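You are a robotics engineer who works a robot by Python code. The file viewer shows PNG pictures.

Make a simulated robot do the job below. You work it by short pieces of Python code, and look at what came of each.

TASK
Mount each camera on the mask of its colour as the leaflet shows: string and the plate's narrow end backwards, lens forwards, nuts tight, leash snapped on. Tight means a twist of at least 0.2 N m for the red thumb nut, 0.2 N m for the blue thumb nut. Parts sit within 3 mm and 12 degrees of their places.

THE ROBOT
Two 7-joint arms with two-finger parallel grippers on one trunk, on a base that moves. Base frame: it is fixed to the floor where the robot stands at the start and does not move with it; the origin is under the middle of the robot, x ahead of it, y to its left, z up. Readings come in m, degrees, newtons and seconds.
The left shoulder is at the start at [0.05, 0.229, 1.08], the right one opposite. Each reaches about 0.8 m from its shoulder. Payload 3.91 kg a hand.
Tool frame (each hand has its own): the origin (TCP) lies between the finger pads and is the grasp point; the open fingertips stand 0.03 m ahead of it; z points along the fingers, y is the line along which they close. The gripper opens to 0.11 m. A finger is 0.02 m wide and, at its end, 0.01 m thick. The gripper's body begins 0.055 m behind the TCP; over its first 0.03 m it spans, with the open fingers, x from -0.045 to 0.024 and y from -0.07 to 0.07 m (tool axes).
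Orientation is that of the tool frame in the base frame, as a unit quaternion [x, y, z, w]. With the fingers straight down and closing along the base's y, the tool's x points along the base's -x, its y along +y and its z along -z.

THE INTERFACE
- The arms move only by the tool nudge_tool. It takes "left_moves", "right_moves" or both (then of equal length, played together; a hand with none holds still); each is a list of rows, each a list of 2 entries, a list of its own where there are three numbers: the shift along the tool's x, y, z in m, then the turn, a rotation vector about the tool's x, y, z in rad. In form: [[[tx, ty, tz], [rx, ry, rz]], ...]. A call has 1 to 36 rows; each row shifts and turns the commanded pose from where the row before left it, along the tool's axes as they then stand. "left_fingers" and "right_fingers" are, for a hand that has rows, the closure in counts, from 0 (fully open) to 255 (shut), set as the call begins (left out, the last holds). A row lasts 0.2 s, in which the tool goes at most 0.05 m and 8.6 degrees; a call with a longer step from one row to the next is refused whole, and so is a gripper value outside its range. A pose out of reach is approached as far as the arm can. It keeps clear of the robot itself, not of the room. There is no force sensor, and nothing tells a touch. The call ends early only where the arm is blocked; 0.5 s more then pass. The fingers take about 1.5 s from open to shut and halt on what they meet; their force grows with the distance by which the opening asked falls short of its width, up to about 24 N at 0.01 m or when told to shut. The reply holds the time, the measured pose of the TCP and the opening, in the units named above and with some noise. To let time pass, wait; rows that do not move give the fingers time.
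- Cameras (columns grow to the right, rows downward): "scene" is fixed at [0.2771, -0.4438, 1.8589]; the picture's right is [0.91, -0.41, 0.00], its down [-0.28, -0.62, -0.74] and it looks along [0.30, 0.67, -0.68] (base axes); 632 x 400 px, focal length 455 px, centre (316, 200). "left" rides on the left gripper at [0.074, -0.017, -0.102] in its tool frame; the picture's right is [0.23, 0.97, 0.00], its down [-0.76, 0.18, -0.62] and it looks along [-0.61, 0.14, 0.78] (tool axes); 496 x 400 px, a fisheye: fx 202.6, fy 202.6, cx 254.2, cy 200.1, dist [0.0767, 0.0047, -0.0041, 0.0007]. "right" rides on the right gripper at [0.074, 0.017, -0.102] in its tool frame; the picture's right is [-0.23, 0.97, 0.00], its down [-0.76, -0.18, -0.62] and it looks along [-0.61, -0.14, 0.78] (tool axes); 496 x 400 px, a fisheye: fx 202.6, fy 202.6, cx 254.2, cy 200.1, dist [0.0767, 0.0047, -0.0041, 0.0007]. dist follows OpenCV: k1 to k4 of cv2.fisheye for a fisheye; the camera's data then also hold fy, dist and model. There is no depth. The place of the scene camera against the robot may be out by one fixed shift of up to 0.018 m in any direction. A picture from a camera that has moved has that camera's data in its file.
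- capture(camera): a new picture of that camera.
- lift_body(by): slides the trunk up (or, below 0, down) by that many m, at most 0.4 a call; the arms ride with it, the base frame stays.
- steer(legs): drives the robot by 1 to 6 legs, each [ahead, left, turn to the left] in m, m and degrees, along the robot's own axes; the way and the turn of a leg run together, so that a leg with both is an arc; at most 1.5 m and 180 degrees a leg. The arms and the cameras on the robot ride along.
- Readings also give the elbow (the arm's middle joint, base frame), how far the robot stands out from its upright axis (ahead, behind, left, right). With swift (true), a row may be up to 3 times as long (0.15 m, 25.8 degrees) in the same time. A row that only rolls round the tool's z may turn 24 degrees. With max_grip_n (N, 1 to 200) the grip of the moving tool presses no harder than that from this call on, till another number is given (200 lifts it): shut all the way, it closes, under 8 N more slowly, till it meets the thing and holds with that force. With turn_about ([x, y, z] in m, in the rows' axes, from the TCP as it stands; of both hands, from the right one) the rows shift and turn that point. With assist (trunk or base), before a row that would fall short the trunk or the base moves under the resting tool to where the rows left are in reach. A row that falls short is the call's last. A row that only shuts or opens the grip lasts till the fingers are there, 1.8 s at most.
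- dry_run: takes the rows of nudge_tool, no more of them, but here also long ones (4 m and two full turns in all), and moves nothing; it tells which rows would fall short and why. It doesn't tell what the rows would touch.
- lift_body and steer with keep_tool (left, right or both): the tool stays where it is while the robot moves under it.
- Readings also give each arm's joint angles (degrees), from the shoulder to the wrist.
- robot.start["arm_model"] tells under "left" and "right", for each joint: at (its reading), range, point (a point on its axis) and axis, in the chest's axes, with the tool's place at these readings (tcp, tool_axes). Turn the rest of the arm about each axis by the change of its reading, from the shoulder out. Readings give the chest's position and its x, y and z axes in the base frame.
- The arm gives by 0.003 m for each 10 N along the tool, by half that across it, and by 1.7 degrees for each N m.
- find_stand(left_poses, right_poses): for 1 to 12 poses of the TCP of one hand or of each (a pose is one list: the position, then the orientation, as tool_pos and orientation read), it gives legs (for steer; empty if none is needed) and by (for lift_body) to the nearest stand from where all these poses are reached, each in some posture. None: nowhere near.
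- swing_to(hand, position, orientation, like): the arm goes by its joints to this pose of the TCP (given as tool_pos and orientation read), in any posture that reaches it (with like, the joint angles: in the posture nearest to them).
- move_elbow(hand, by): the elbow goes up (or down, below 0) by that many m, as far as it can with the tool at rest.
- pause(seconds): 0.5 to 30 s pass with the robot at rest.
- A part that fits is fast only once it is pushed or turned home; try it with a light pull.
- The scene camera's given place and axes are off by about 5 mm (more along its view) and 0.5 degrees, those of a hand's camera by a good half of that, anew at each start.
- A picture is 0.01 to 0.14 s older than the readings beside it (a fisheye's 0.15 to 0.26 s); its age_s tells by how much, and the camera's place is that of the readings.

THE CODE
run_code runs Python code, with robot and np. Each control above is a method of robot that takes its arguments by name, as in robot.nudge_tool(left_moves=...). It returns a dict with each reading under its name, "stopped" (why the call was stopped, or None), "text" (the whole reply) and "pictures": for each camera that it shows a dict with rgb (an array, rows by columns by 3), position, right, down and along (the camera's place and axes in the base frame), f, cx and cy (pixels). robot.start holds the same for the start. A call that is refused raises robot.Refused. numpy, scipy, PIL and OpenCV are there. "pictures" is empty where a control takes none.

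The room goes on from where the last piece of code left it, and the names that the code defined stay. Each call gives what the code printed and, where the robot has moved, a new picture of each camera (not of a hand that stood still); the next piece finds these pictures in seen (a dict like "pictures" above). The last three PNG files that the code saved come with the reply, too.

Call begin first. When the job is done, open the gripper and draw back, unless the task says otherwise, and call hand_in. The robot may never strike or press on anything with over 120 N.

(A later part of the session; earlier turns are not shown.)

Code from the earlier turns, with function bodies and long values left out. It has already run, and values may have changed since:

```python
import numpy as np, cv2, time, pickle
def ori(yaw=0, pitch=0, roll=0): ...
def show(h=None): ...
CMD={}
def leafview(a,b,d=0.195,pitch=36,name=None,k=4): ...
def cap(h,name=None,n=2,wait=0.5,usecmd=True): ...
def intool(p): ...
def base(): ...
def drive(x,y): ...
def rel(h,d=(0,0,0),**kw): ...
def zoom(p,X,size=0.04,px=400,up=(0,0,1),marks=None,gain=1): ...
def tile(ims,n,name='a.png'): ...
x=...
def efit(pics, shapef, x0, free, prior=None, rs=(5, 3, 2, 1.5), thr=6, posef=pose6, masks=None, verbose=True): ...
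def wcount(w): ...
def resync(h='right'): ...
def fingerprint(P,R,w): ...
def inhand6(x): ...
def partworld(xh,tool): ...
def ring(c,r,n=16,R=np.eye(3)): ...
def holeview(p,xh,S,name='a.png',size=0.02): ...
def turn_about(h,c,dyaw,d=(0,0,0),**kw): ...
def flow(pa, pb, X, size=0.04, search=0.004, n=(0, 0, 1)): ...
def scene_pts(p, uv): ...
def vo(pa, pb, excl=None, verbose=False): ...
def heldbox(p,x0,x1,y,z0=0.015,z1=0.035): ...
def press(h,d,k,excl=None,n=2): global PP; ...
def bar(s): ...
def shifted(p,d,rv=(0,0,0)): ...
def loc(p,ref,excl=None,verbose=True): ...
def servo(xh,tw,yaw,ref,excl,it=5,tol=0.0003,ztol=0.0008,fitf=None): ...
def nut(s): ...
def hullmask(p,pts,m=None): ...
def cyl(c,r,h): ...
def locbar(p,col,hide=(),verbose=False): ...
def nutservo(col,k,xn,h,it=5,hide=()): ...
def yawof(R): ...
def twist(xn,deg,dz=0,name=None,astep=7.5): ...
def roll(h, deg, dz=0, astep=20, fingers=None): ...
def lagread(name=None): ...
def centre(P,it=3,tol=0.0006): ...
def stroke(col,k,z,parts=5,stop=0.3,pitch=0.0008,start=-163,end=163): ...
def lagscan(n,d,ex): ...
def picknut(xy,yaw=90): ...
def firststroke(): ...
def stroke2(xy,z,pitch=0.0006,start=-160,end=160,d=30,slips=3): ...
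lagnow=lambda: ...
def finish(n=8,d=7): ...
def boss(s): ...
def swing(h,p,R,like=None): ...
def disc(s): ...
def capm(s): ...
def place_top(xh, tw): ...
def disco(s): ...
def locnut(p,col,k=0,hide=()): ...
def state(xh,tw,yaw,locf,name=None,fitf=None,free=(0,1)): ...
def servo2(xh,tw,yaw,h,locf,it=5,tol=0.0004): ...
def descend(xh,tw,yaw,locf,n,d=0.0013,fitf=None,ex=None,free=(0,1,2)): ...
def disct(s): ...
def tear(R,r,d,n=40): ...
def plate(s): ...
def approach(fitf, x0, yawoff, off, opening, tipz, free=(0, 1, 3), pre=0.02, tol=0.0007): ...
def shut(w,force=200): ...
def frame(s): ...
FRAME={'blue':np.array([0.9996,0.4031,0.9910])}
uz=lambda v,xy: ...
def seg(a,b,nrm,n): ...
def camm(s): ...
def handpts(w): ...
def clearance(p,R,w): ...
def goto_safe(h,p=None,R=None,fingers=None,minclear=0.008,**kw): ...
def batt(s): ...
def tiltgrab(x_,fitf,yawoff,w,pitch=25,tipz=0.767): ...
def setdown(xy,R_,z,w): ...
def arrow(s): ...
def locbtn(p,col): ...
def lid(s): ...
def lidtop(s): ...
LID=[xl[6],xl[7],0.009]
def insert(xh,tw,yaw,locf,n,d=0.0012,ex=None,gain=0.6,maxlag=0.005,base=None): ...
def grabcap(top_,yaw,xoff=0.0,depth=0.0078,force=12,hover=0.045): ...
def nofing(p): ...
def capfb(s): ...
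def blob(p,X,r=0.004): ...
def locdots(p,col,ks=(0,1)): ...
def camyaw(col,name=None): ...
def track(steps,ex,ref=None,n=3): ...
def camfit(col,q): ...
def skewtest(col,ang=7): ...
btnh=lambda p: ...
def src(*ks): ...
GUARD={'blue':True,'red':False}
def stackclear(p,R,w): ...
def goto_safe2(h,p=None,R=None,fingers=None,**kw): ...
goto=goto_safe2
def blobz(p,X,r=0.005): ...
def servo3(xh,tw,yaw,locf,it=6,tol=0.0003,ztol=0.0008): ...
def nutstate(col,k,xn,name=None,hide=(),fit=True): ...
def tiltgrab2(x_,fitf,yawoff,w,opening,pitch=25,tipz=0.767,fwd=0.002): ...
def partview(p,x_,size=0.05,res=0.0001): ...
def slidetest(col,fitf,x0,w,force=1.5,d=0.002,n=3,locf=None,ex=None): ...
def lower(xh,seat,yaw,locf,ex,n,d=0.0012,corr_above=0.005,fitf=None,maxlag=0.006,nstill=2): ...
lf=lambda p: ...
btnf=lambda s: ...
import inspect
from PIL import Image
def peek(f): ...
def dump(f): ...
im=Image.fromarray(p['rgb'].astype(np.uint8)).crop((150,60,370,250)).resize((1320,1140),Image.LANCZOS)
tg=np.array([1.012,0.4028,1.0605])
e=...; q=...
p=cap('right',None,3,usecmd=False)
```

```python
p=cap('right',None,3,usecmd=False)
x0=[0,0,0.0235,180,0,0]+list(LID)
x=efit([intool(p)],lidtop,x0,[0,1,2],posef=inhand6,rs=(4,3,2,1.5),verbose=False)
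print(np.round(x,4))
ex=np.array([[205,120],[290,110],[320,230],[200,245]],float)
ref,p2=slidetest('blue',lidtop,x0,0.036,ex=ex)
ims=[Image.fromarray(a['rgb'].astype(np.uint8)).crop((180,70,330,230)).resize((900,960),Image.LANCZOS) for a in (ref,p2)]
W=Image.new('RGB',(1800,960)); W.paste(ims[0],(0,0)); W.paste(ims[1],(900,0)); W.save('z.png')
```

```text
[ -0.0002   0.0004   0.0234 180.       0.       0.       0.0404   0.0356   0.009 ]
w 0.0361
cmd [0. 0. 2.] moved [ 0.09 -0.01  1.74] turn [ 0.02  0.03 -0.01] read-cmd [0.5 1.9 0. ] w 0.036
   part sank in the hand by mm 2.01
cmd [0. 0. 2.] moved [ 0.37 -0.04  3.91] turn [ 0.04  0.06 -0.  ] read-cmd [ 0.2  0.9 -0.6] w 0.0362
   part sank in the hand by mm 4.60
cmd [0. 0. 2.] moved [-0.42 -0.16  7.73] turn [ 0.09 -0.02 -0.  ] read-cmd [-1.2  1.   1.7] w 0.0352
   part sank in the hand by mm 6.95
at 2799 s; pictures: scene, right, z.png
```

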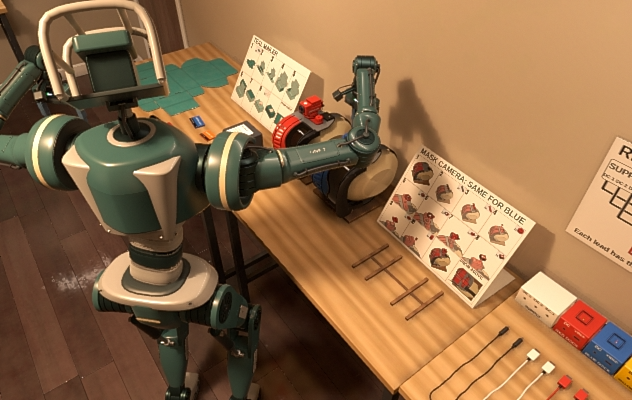

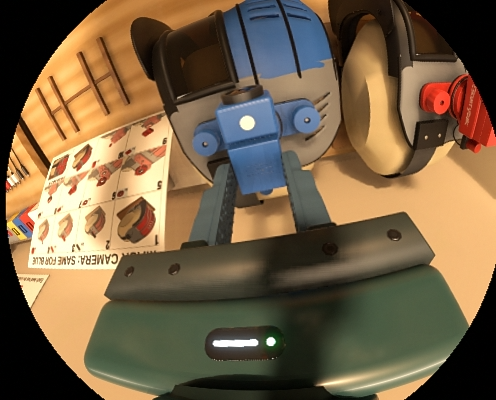

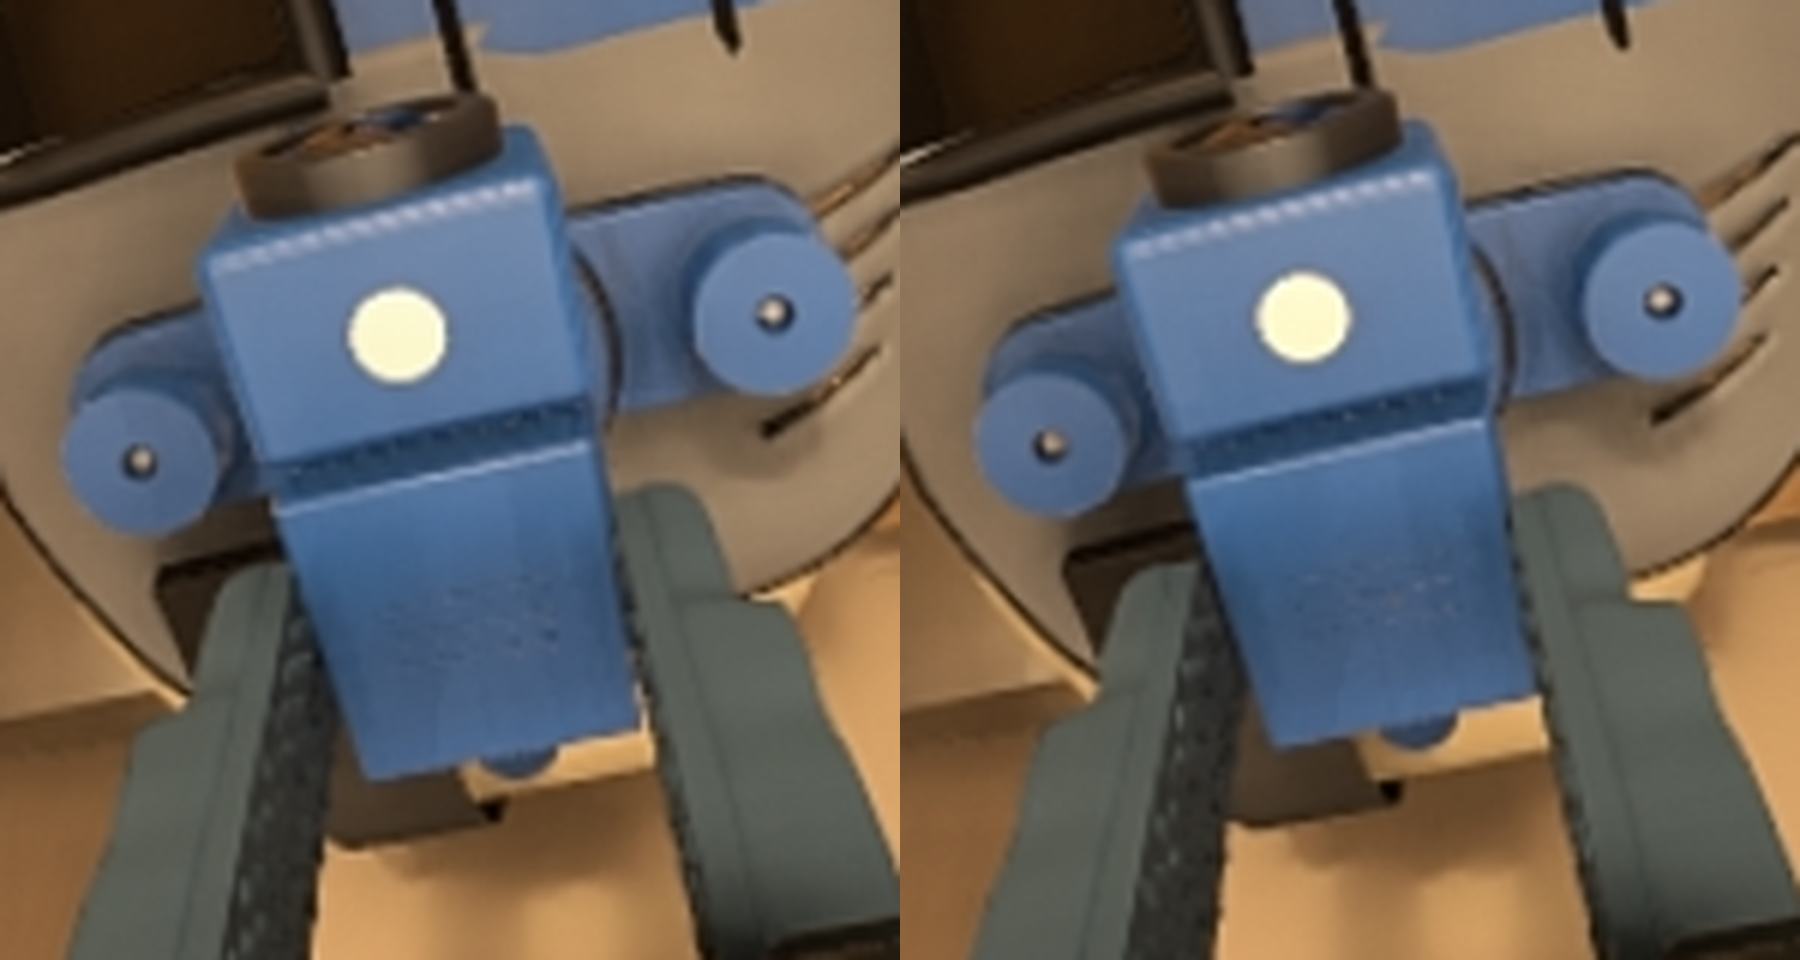

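```python
r=goto('right',fingers=wcount(0.06),hold=5,max_grip_n=20,tol=0.02)
r=rel('right',(0,0,0.07))
GUARD['blue']=True
r=goto('right',(1.0,0.47,1.14),ori(0,0),fingers=0,max_grip_n=200)
pa=cap('right',None,3)
r=goto('right',(1.0,0.525,1.14),ori(0,0))
pb=cap('right',None,3)
def view(p,c,wd=0.14):
    return zoom(p,c,wd,800)
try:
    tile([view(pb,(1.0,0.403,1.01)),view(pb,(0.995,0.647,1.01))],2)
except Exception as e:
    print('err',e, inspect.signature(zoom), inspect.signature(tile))
```

```text
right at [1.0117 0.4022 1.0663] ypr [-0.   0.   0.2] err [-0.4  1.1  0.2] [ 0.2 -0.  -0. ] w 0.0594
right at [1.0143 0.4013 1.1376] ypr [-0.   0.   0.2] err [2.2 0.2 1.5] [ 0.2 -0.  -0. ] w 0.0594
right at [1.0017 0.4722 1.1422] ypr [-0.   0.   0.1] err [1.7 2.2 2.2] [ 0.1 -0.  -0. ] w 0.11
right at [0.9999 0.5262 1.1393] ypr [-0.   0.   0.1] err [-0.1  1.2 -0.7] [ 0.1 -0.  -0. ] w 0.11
at 2806 s; pictures: scene, right, a.png
```

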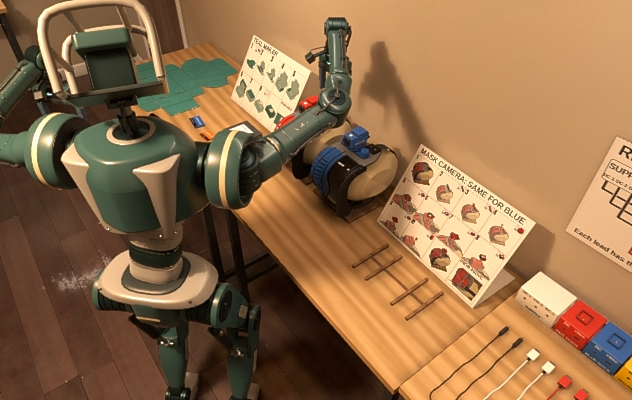

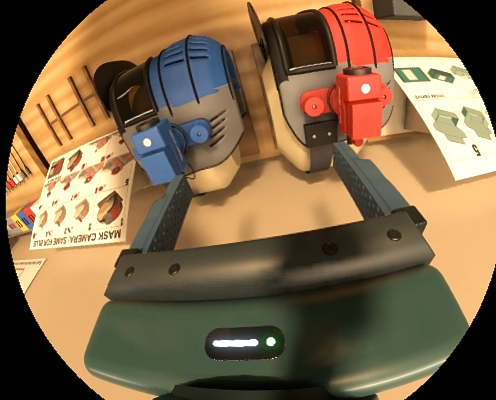

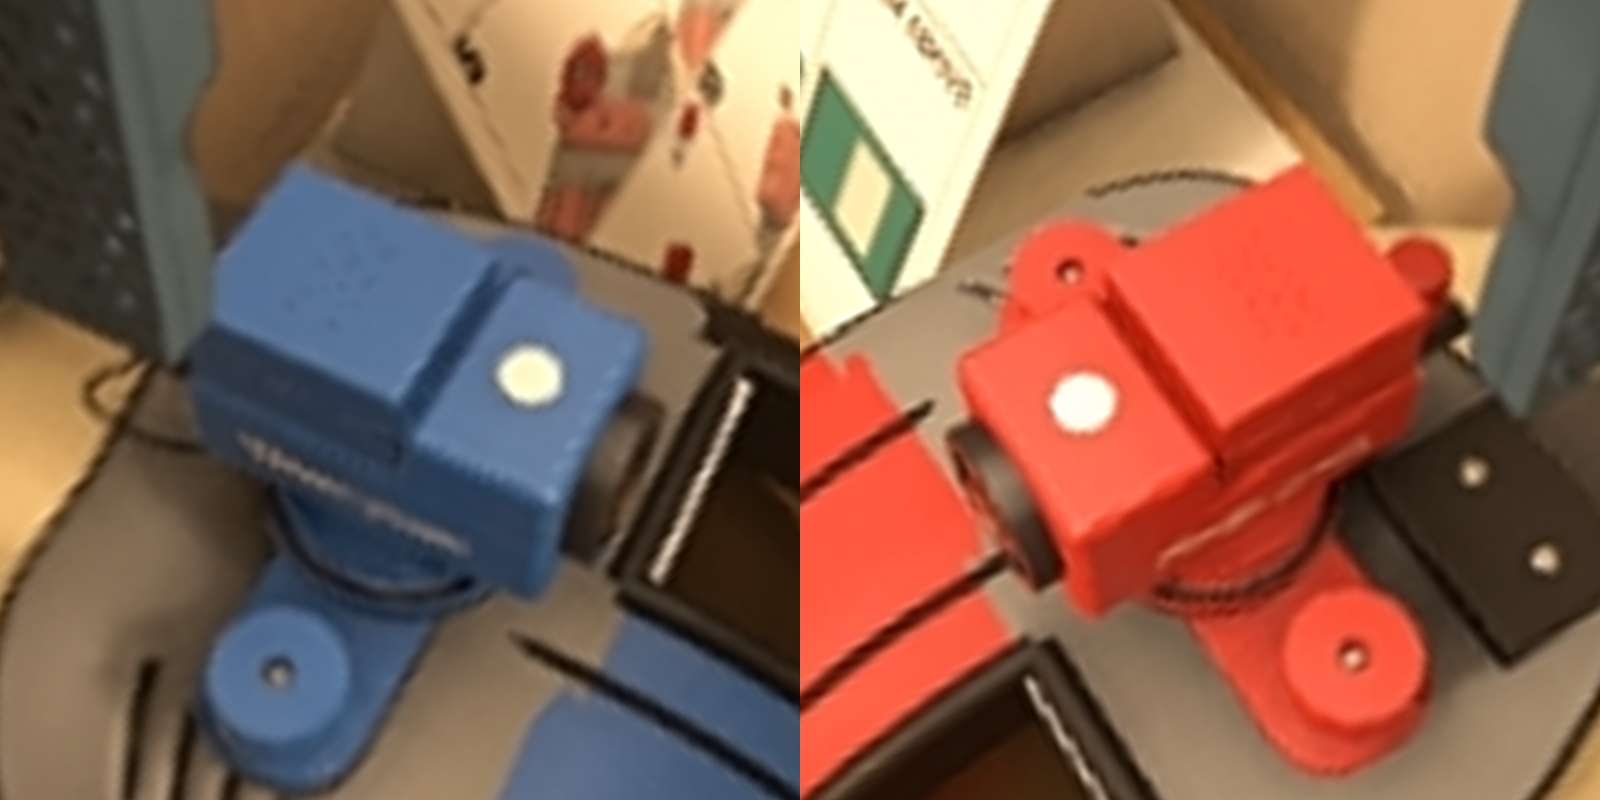

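```python
r=goto('right',(0.95,0.25,1.15),ori(0,0))
pl=cap('right',None,4)
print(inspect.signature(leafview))
try:
    v=leafview(pl)
    if isinstance(v,np.ndarray): Image.fromarray(v.astype(np.uint8)).save('z.png')
except Exception as e:
    print('err',e)
r=goto('right',(0.76,0.30,1.14),ori(0,0),fingers=0,max_grip_n=200)
s=robot.capture(camera='scene')['pictures']['scene']['rgb']
Image.fromarray(s.astype(np.uint8)).crop((220,60,540,330)).resize((1600,1350),Image.LANCZOS).save('s.png')
```

```text
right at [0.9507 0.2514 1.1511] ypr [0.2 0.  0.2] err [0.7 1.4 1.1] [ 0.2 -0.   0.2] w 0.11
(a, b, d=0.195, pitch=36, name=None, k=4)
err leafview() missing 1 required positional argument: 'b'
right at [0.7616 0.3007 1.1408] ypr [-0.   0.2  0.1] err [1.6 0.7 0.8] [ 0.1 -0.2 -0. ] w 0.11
at 2811 s; pictures: scene, right, s.png
```

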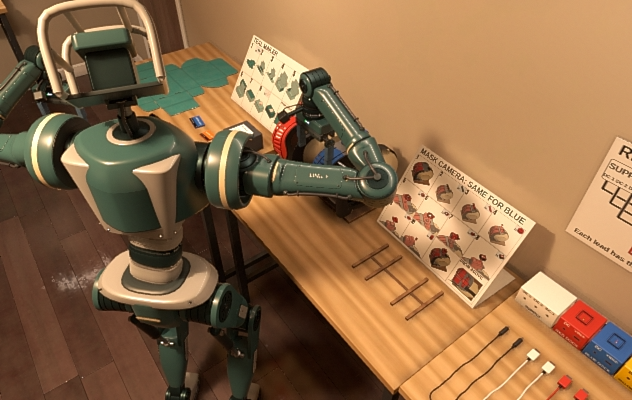

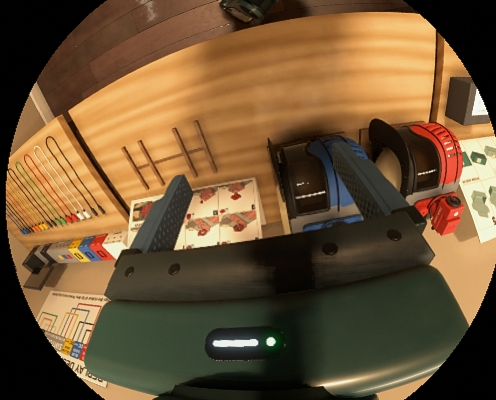

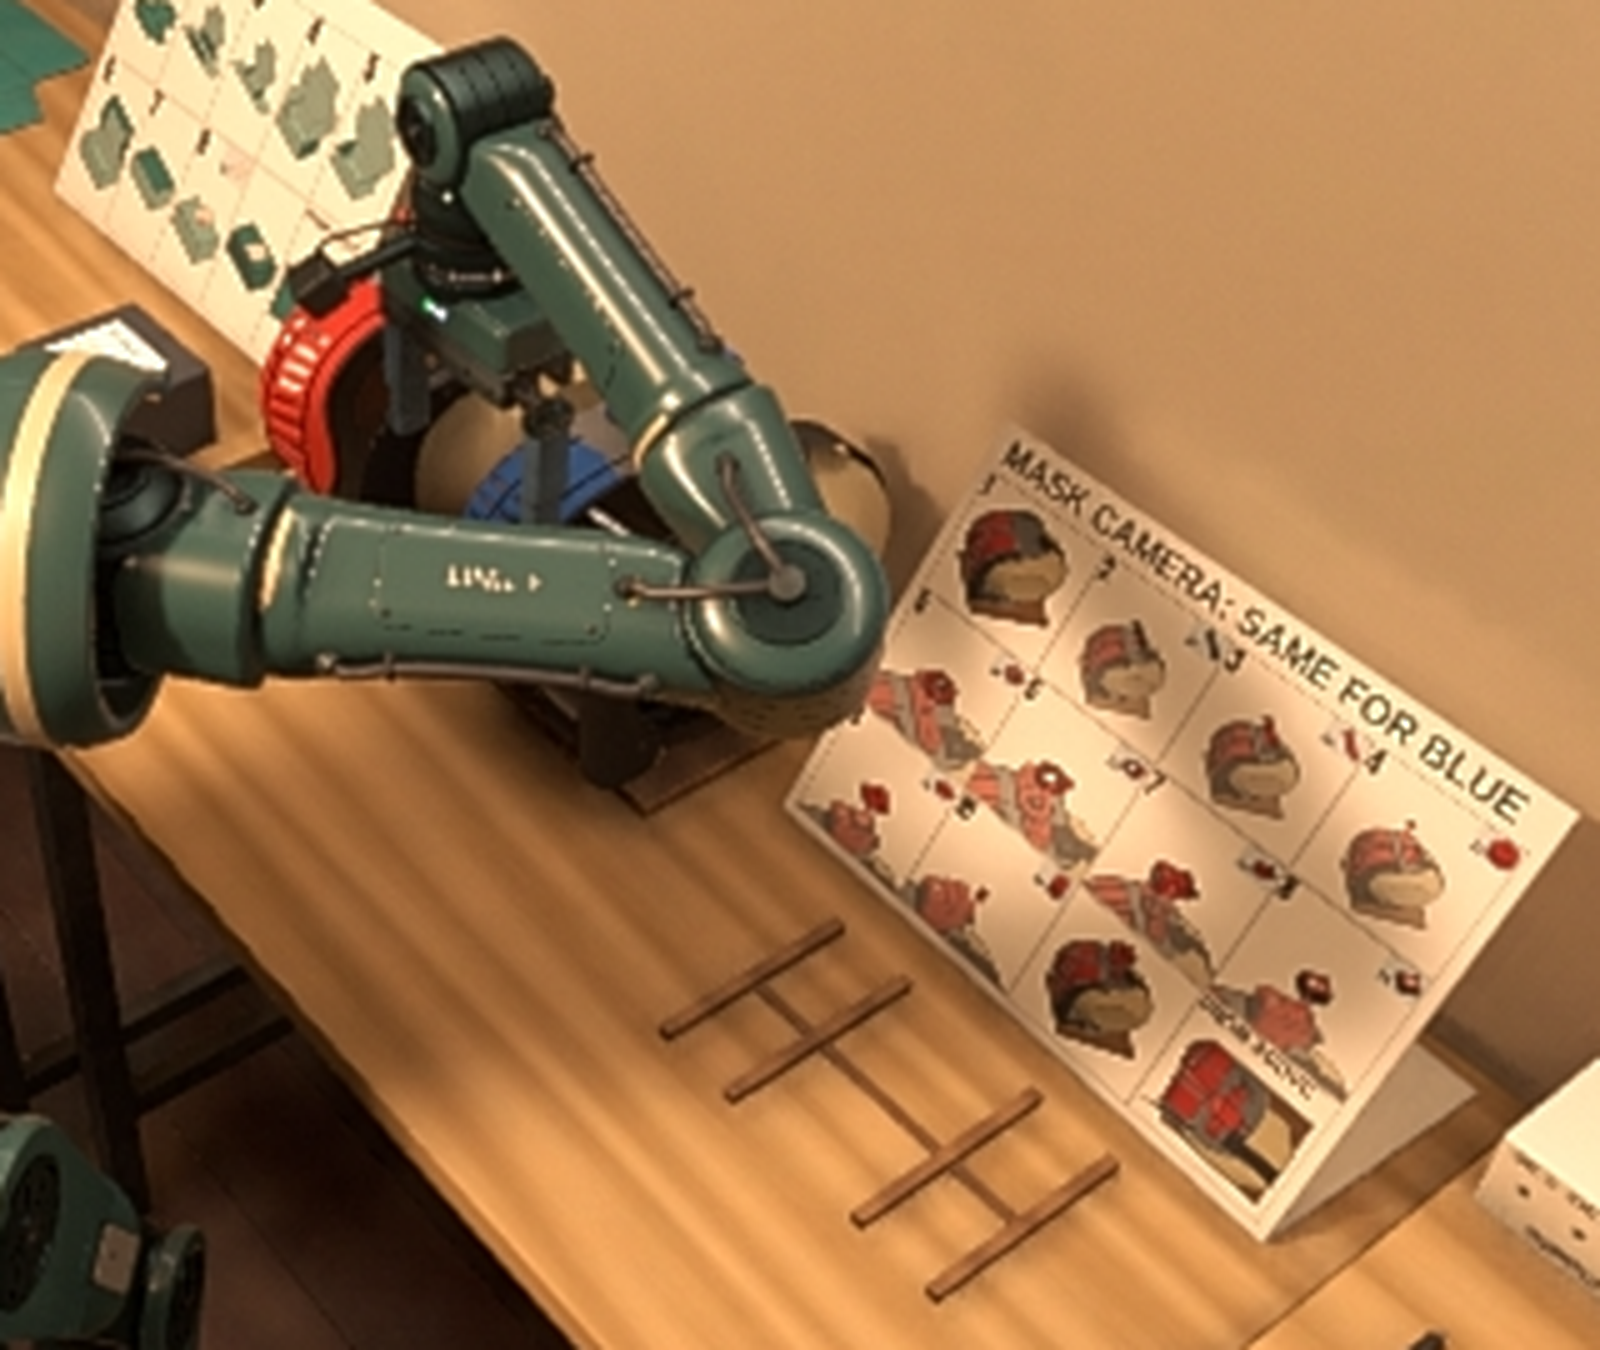

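```python
r=drive(0.16,0.38)
print(r['stopped'] if isinstance(r,dict) else r)
robot.pause(seconds=2)
s=robot.capture(camera='scene')['pictures']['scene']['rgb']
s0=robot.start['pictures']['scene']['rgb']
W=Image.new('RGB',(1900,1050))
for i,a in enumerate((s0,s)):
    W.paste(Image.fromarray(a.astype(np.uint8)).crop((180,20,560,400)).resize((950,950),Image.LANCZOS),(950*i,0))
W.crop((0,0,1900,950)).save('s.png')
Image.fromarray(s.astype(np.uint8)).crop((260,80,420,230)).resize((1280,1200),Image.LANCZOS).save('z.png')
```

```text
left p [0.1058 0.9539 1.0883] ypr [44.6 -0.1  0.1] w 0.1098 q [30.2, 77.0, -8.2, 108.7, 86.0, -114.8, 22.2] elb [-0.137  0.834  1.151]
right p [0.6033 0.3027 1.1404] ypr [-0. -0.  0.] w 0.11 q [92.1, 94.8, -62.4, 133.1, 111.2, -111.2, 87.0] elb [0.568 0.028 1.214]
base [0.1607 0.383  0.    ] 56.7 chest [0.1603 0.3824 1.2058] t 2813.2
None
at 2815 s; pictures: scene, right, left, s.png, z.png
```

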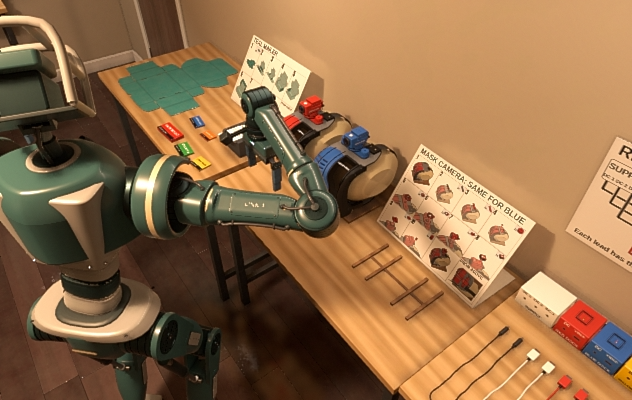

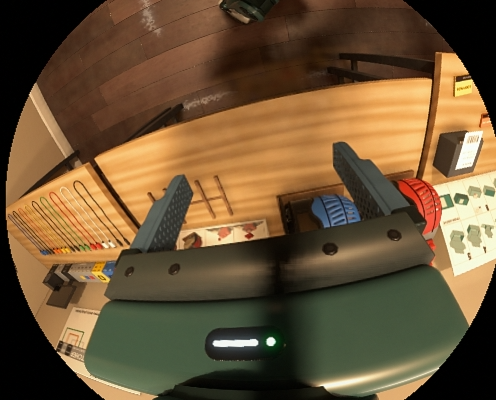

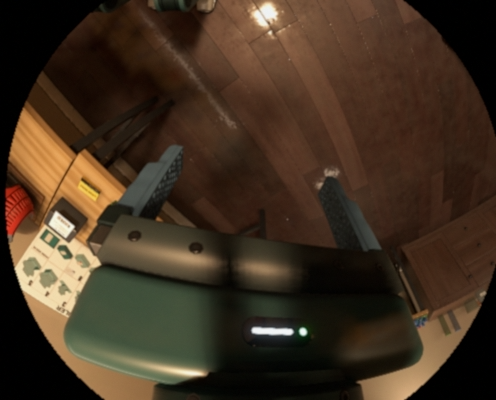

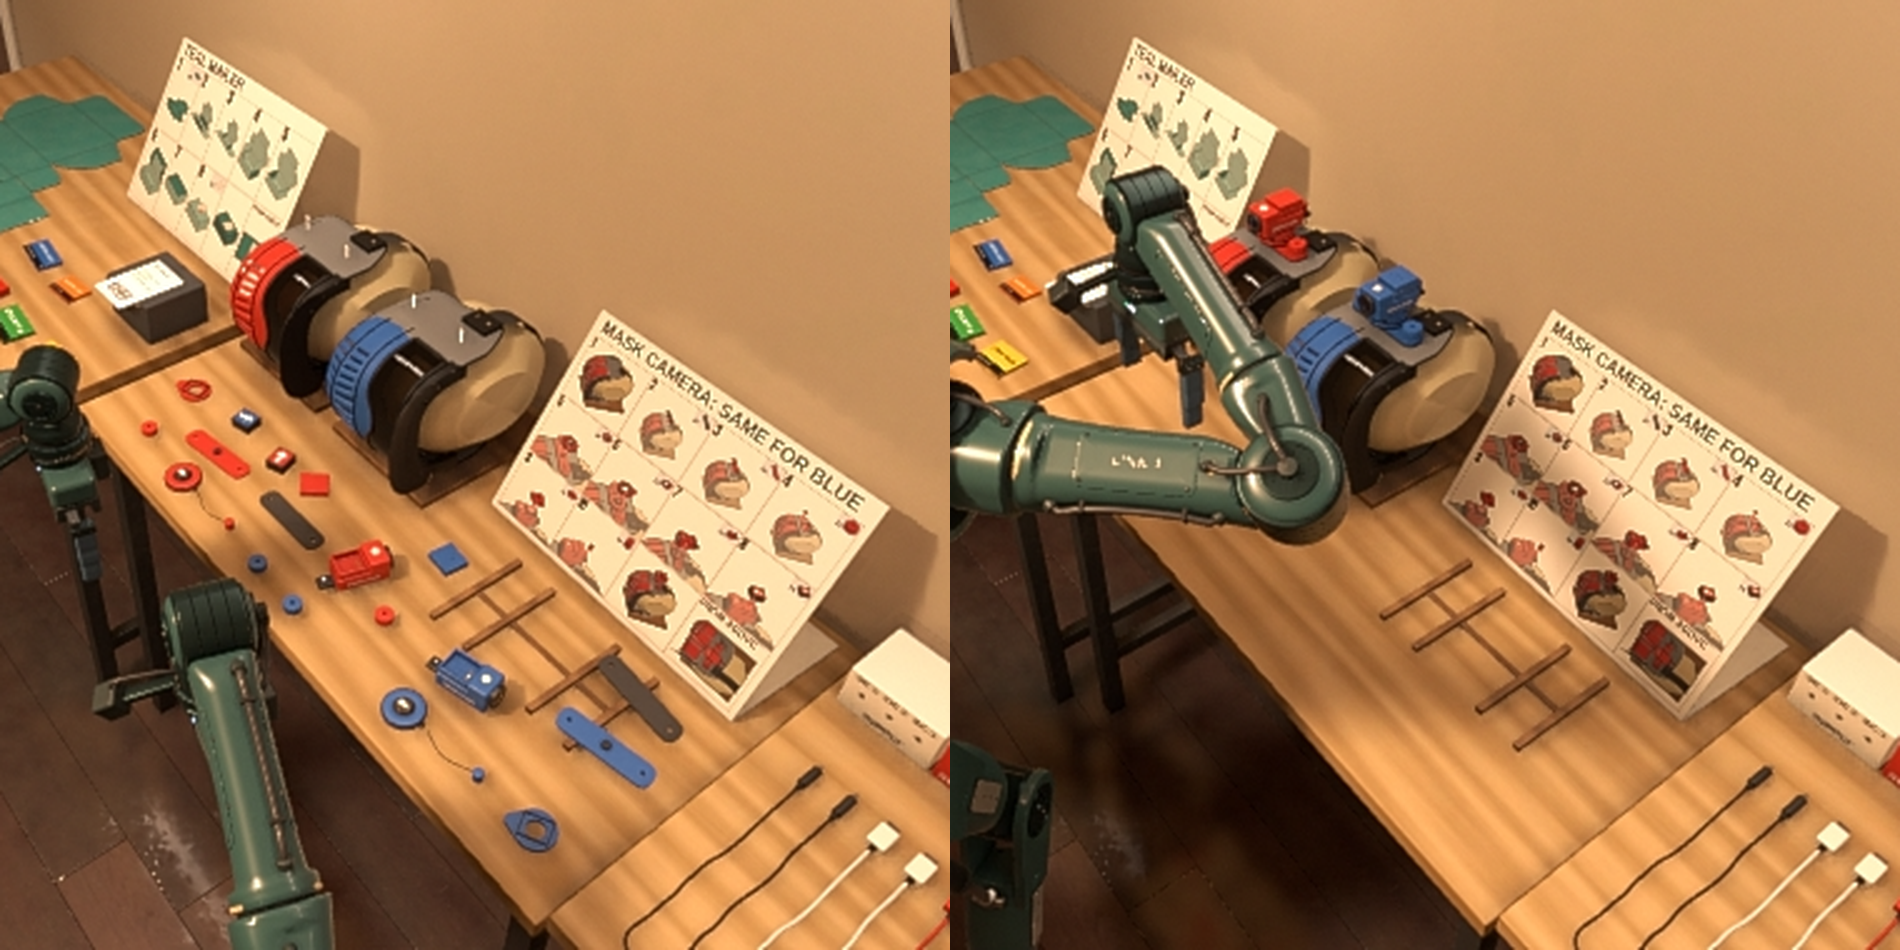

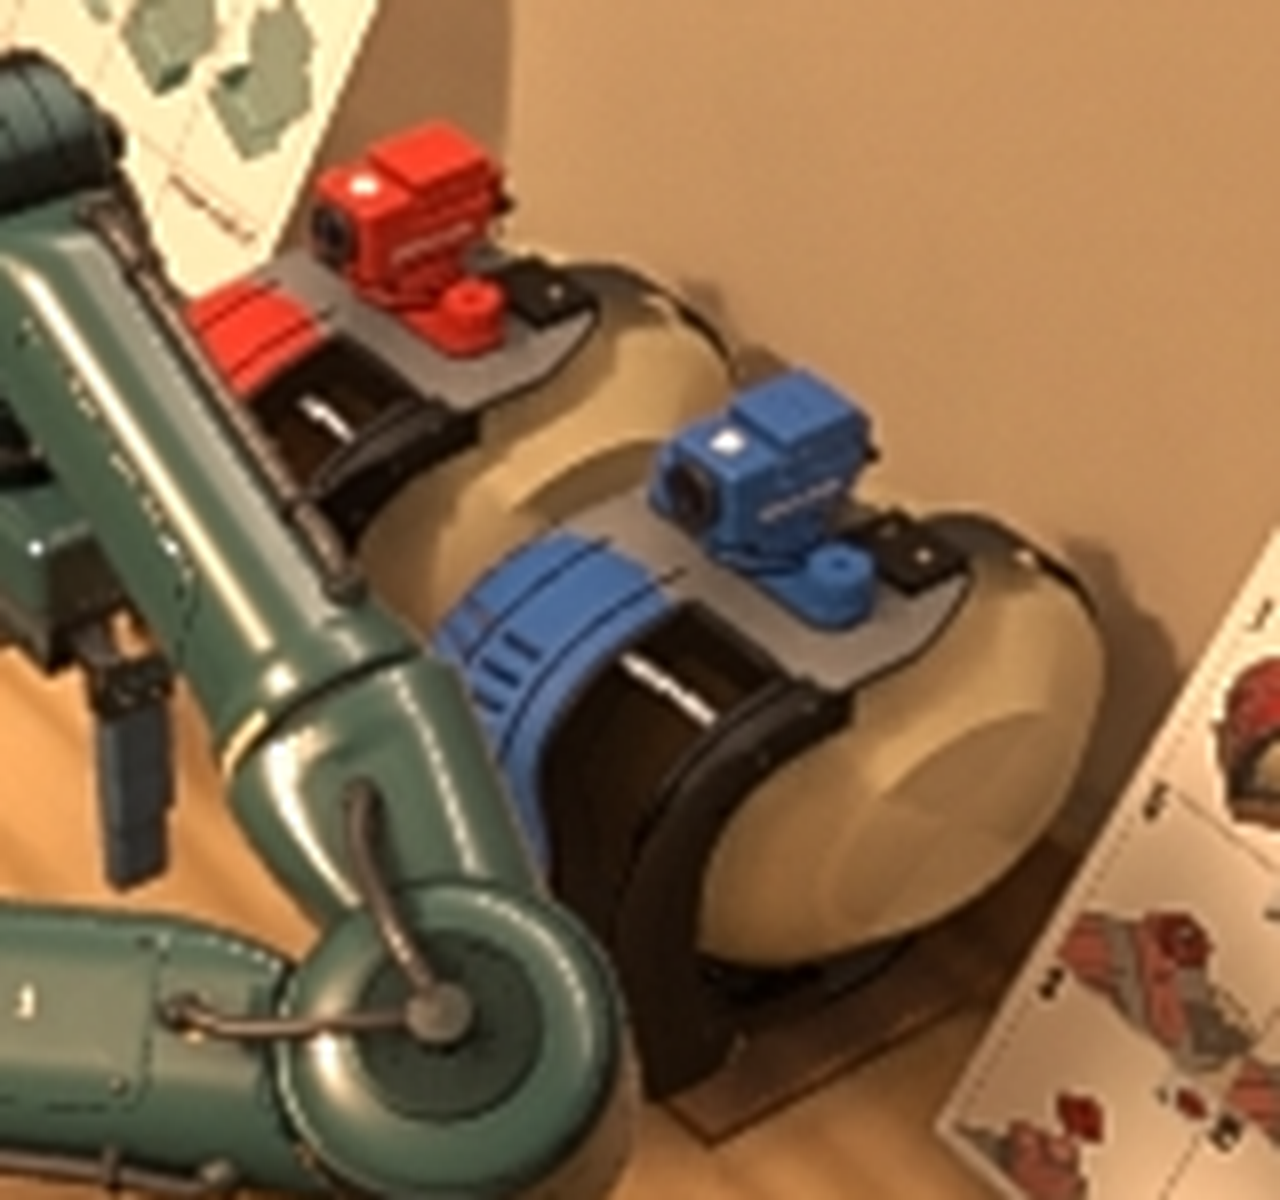

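Request:
hand_in()

```text
Handed in.
```

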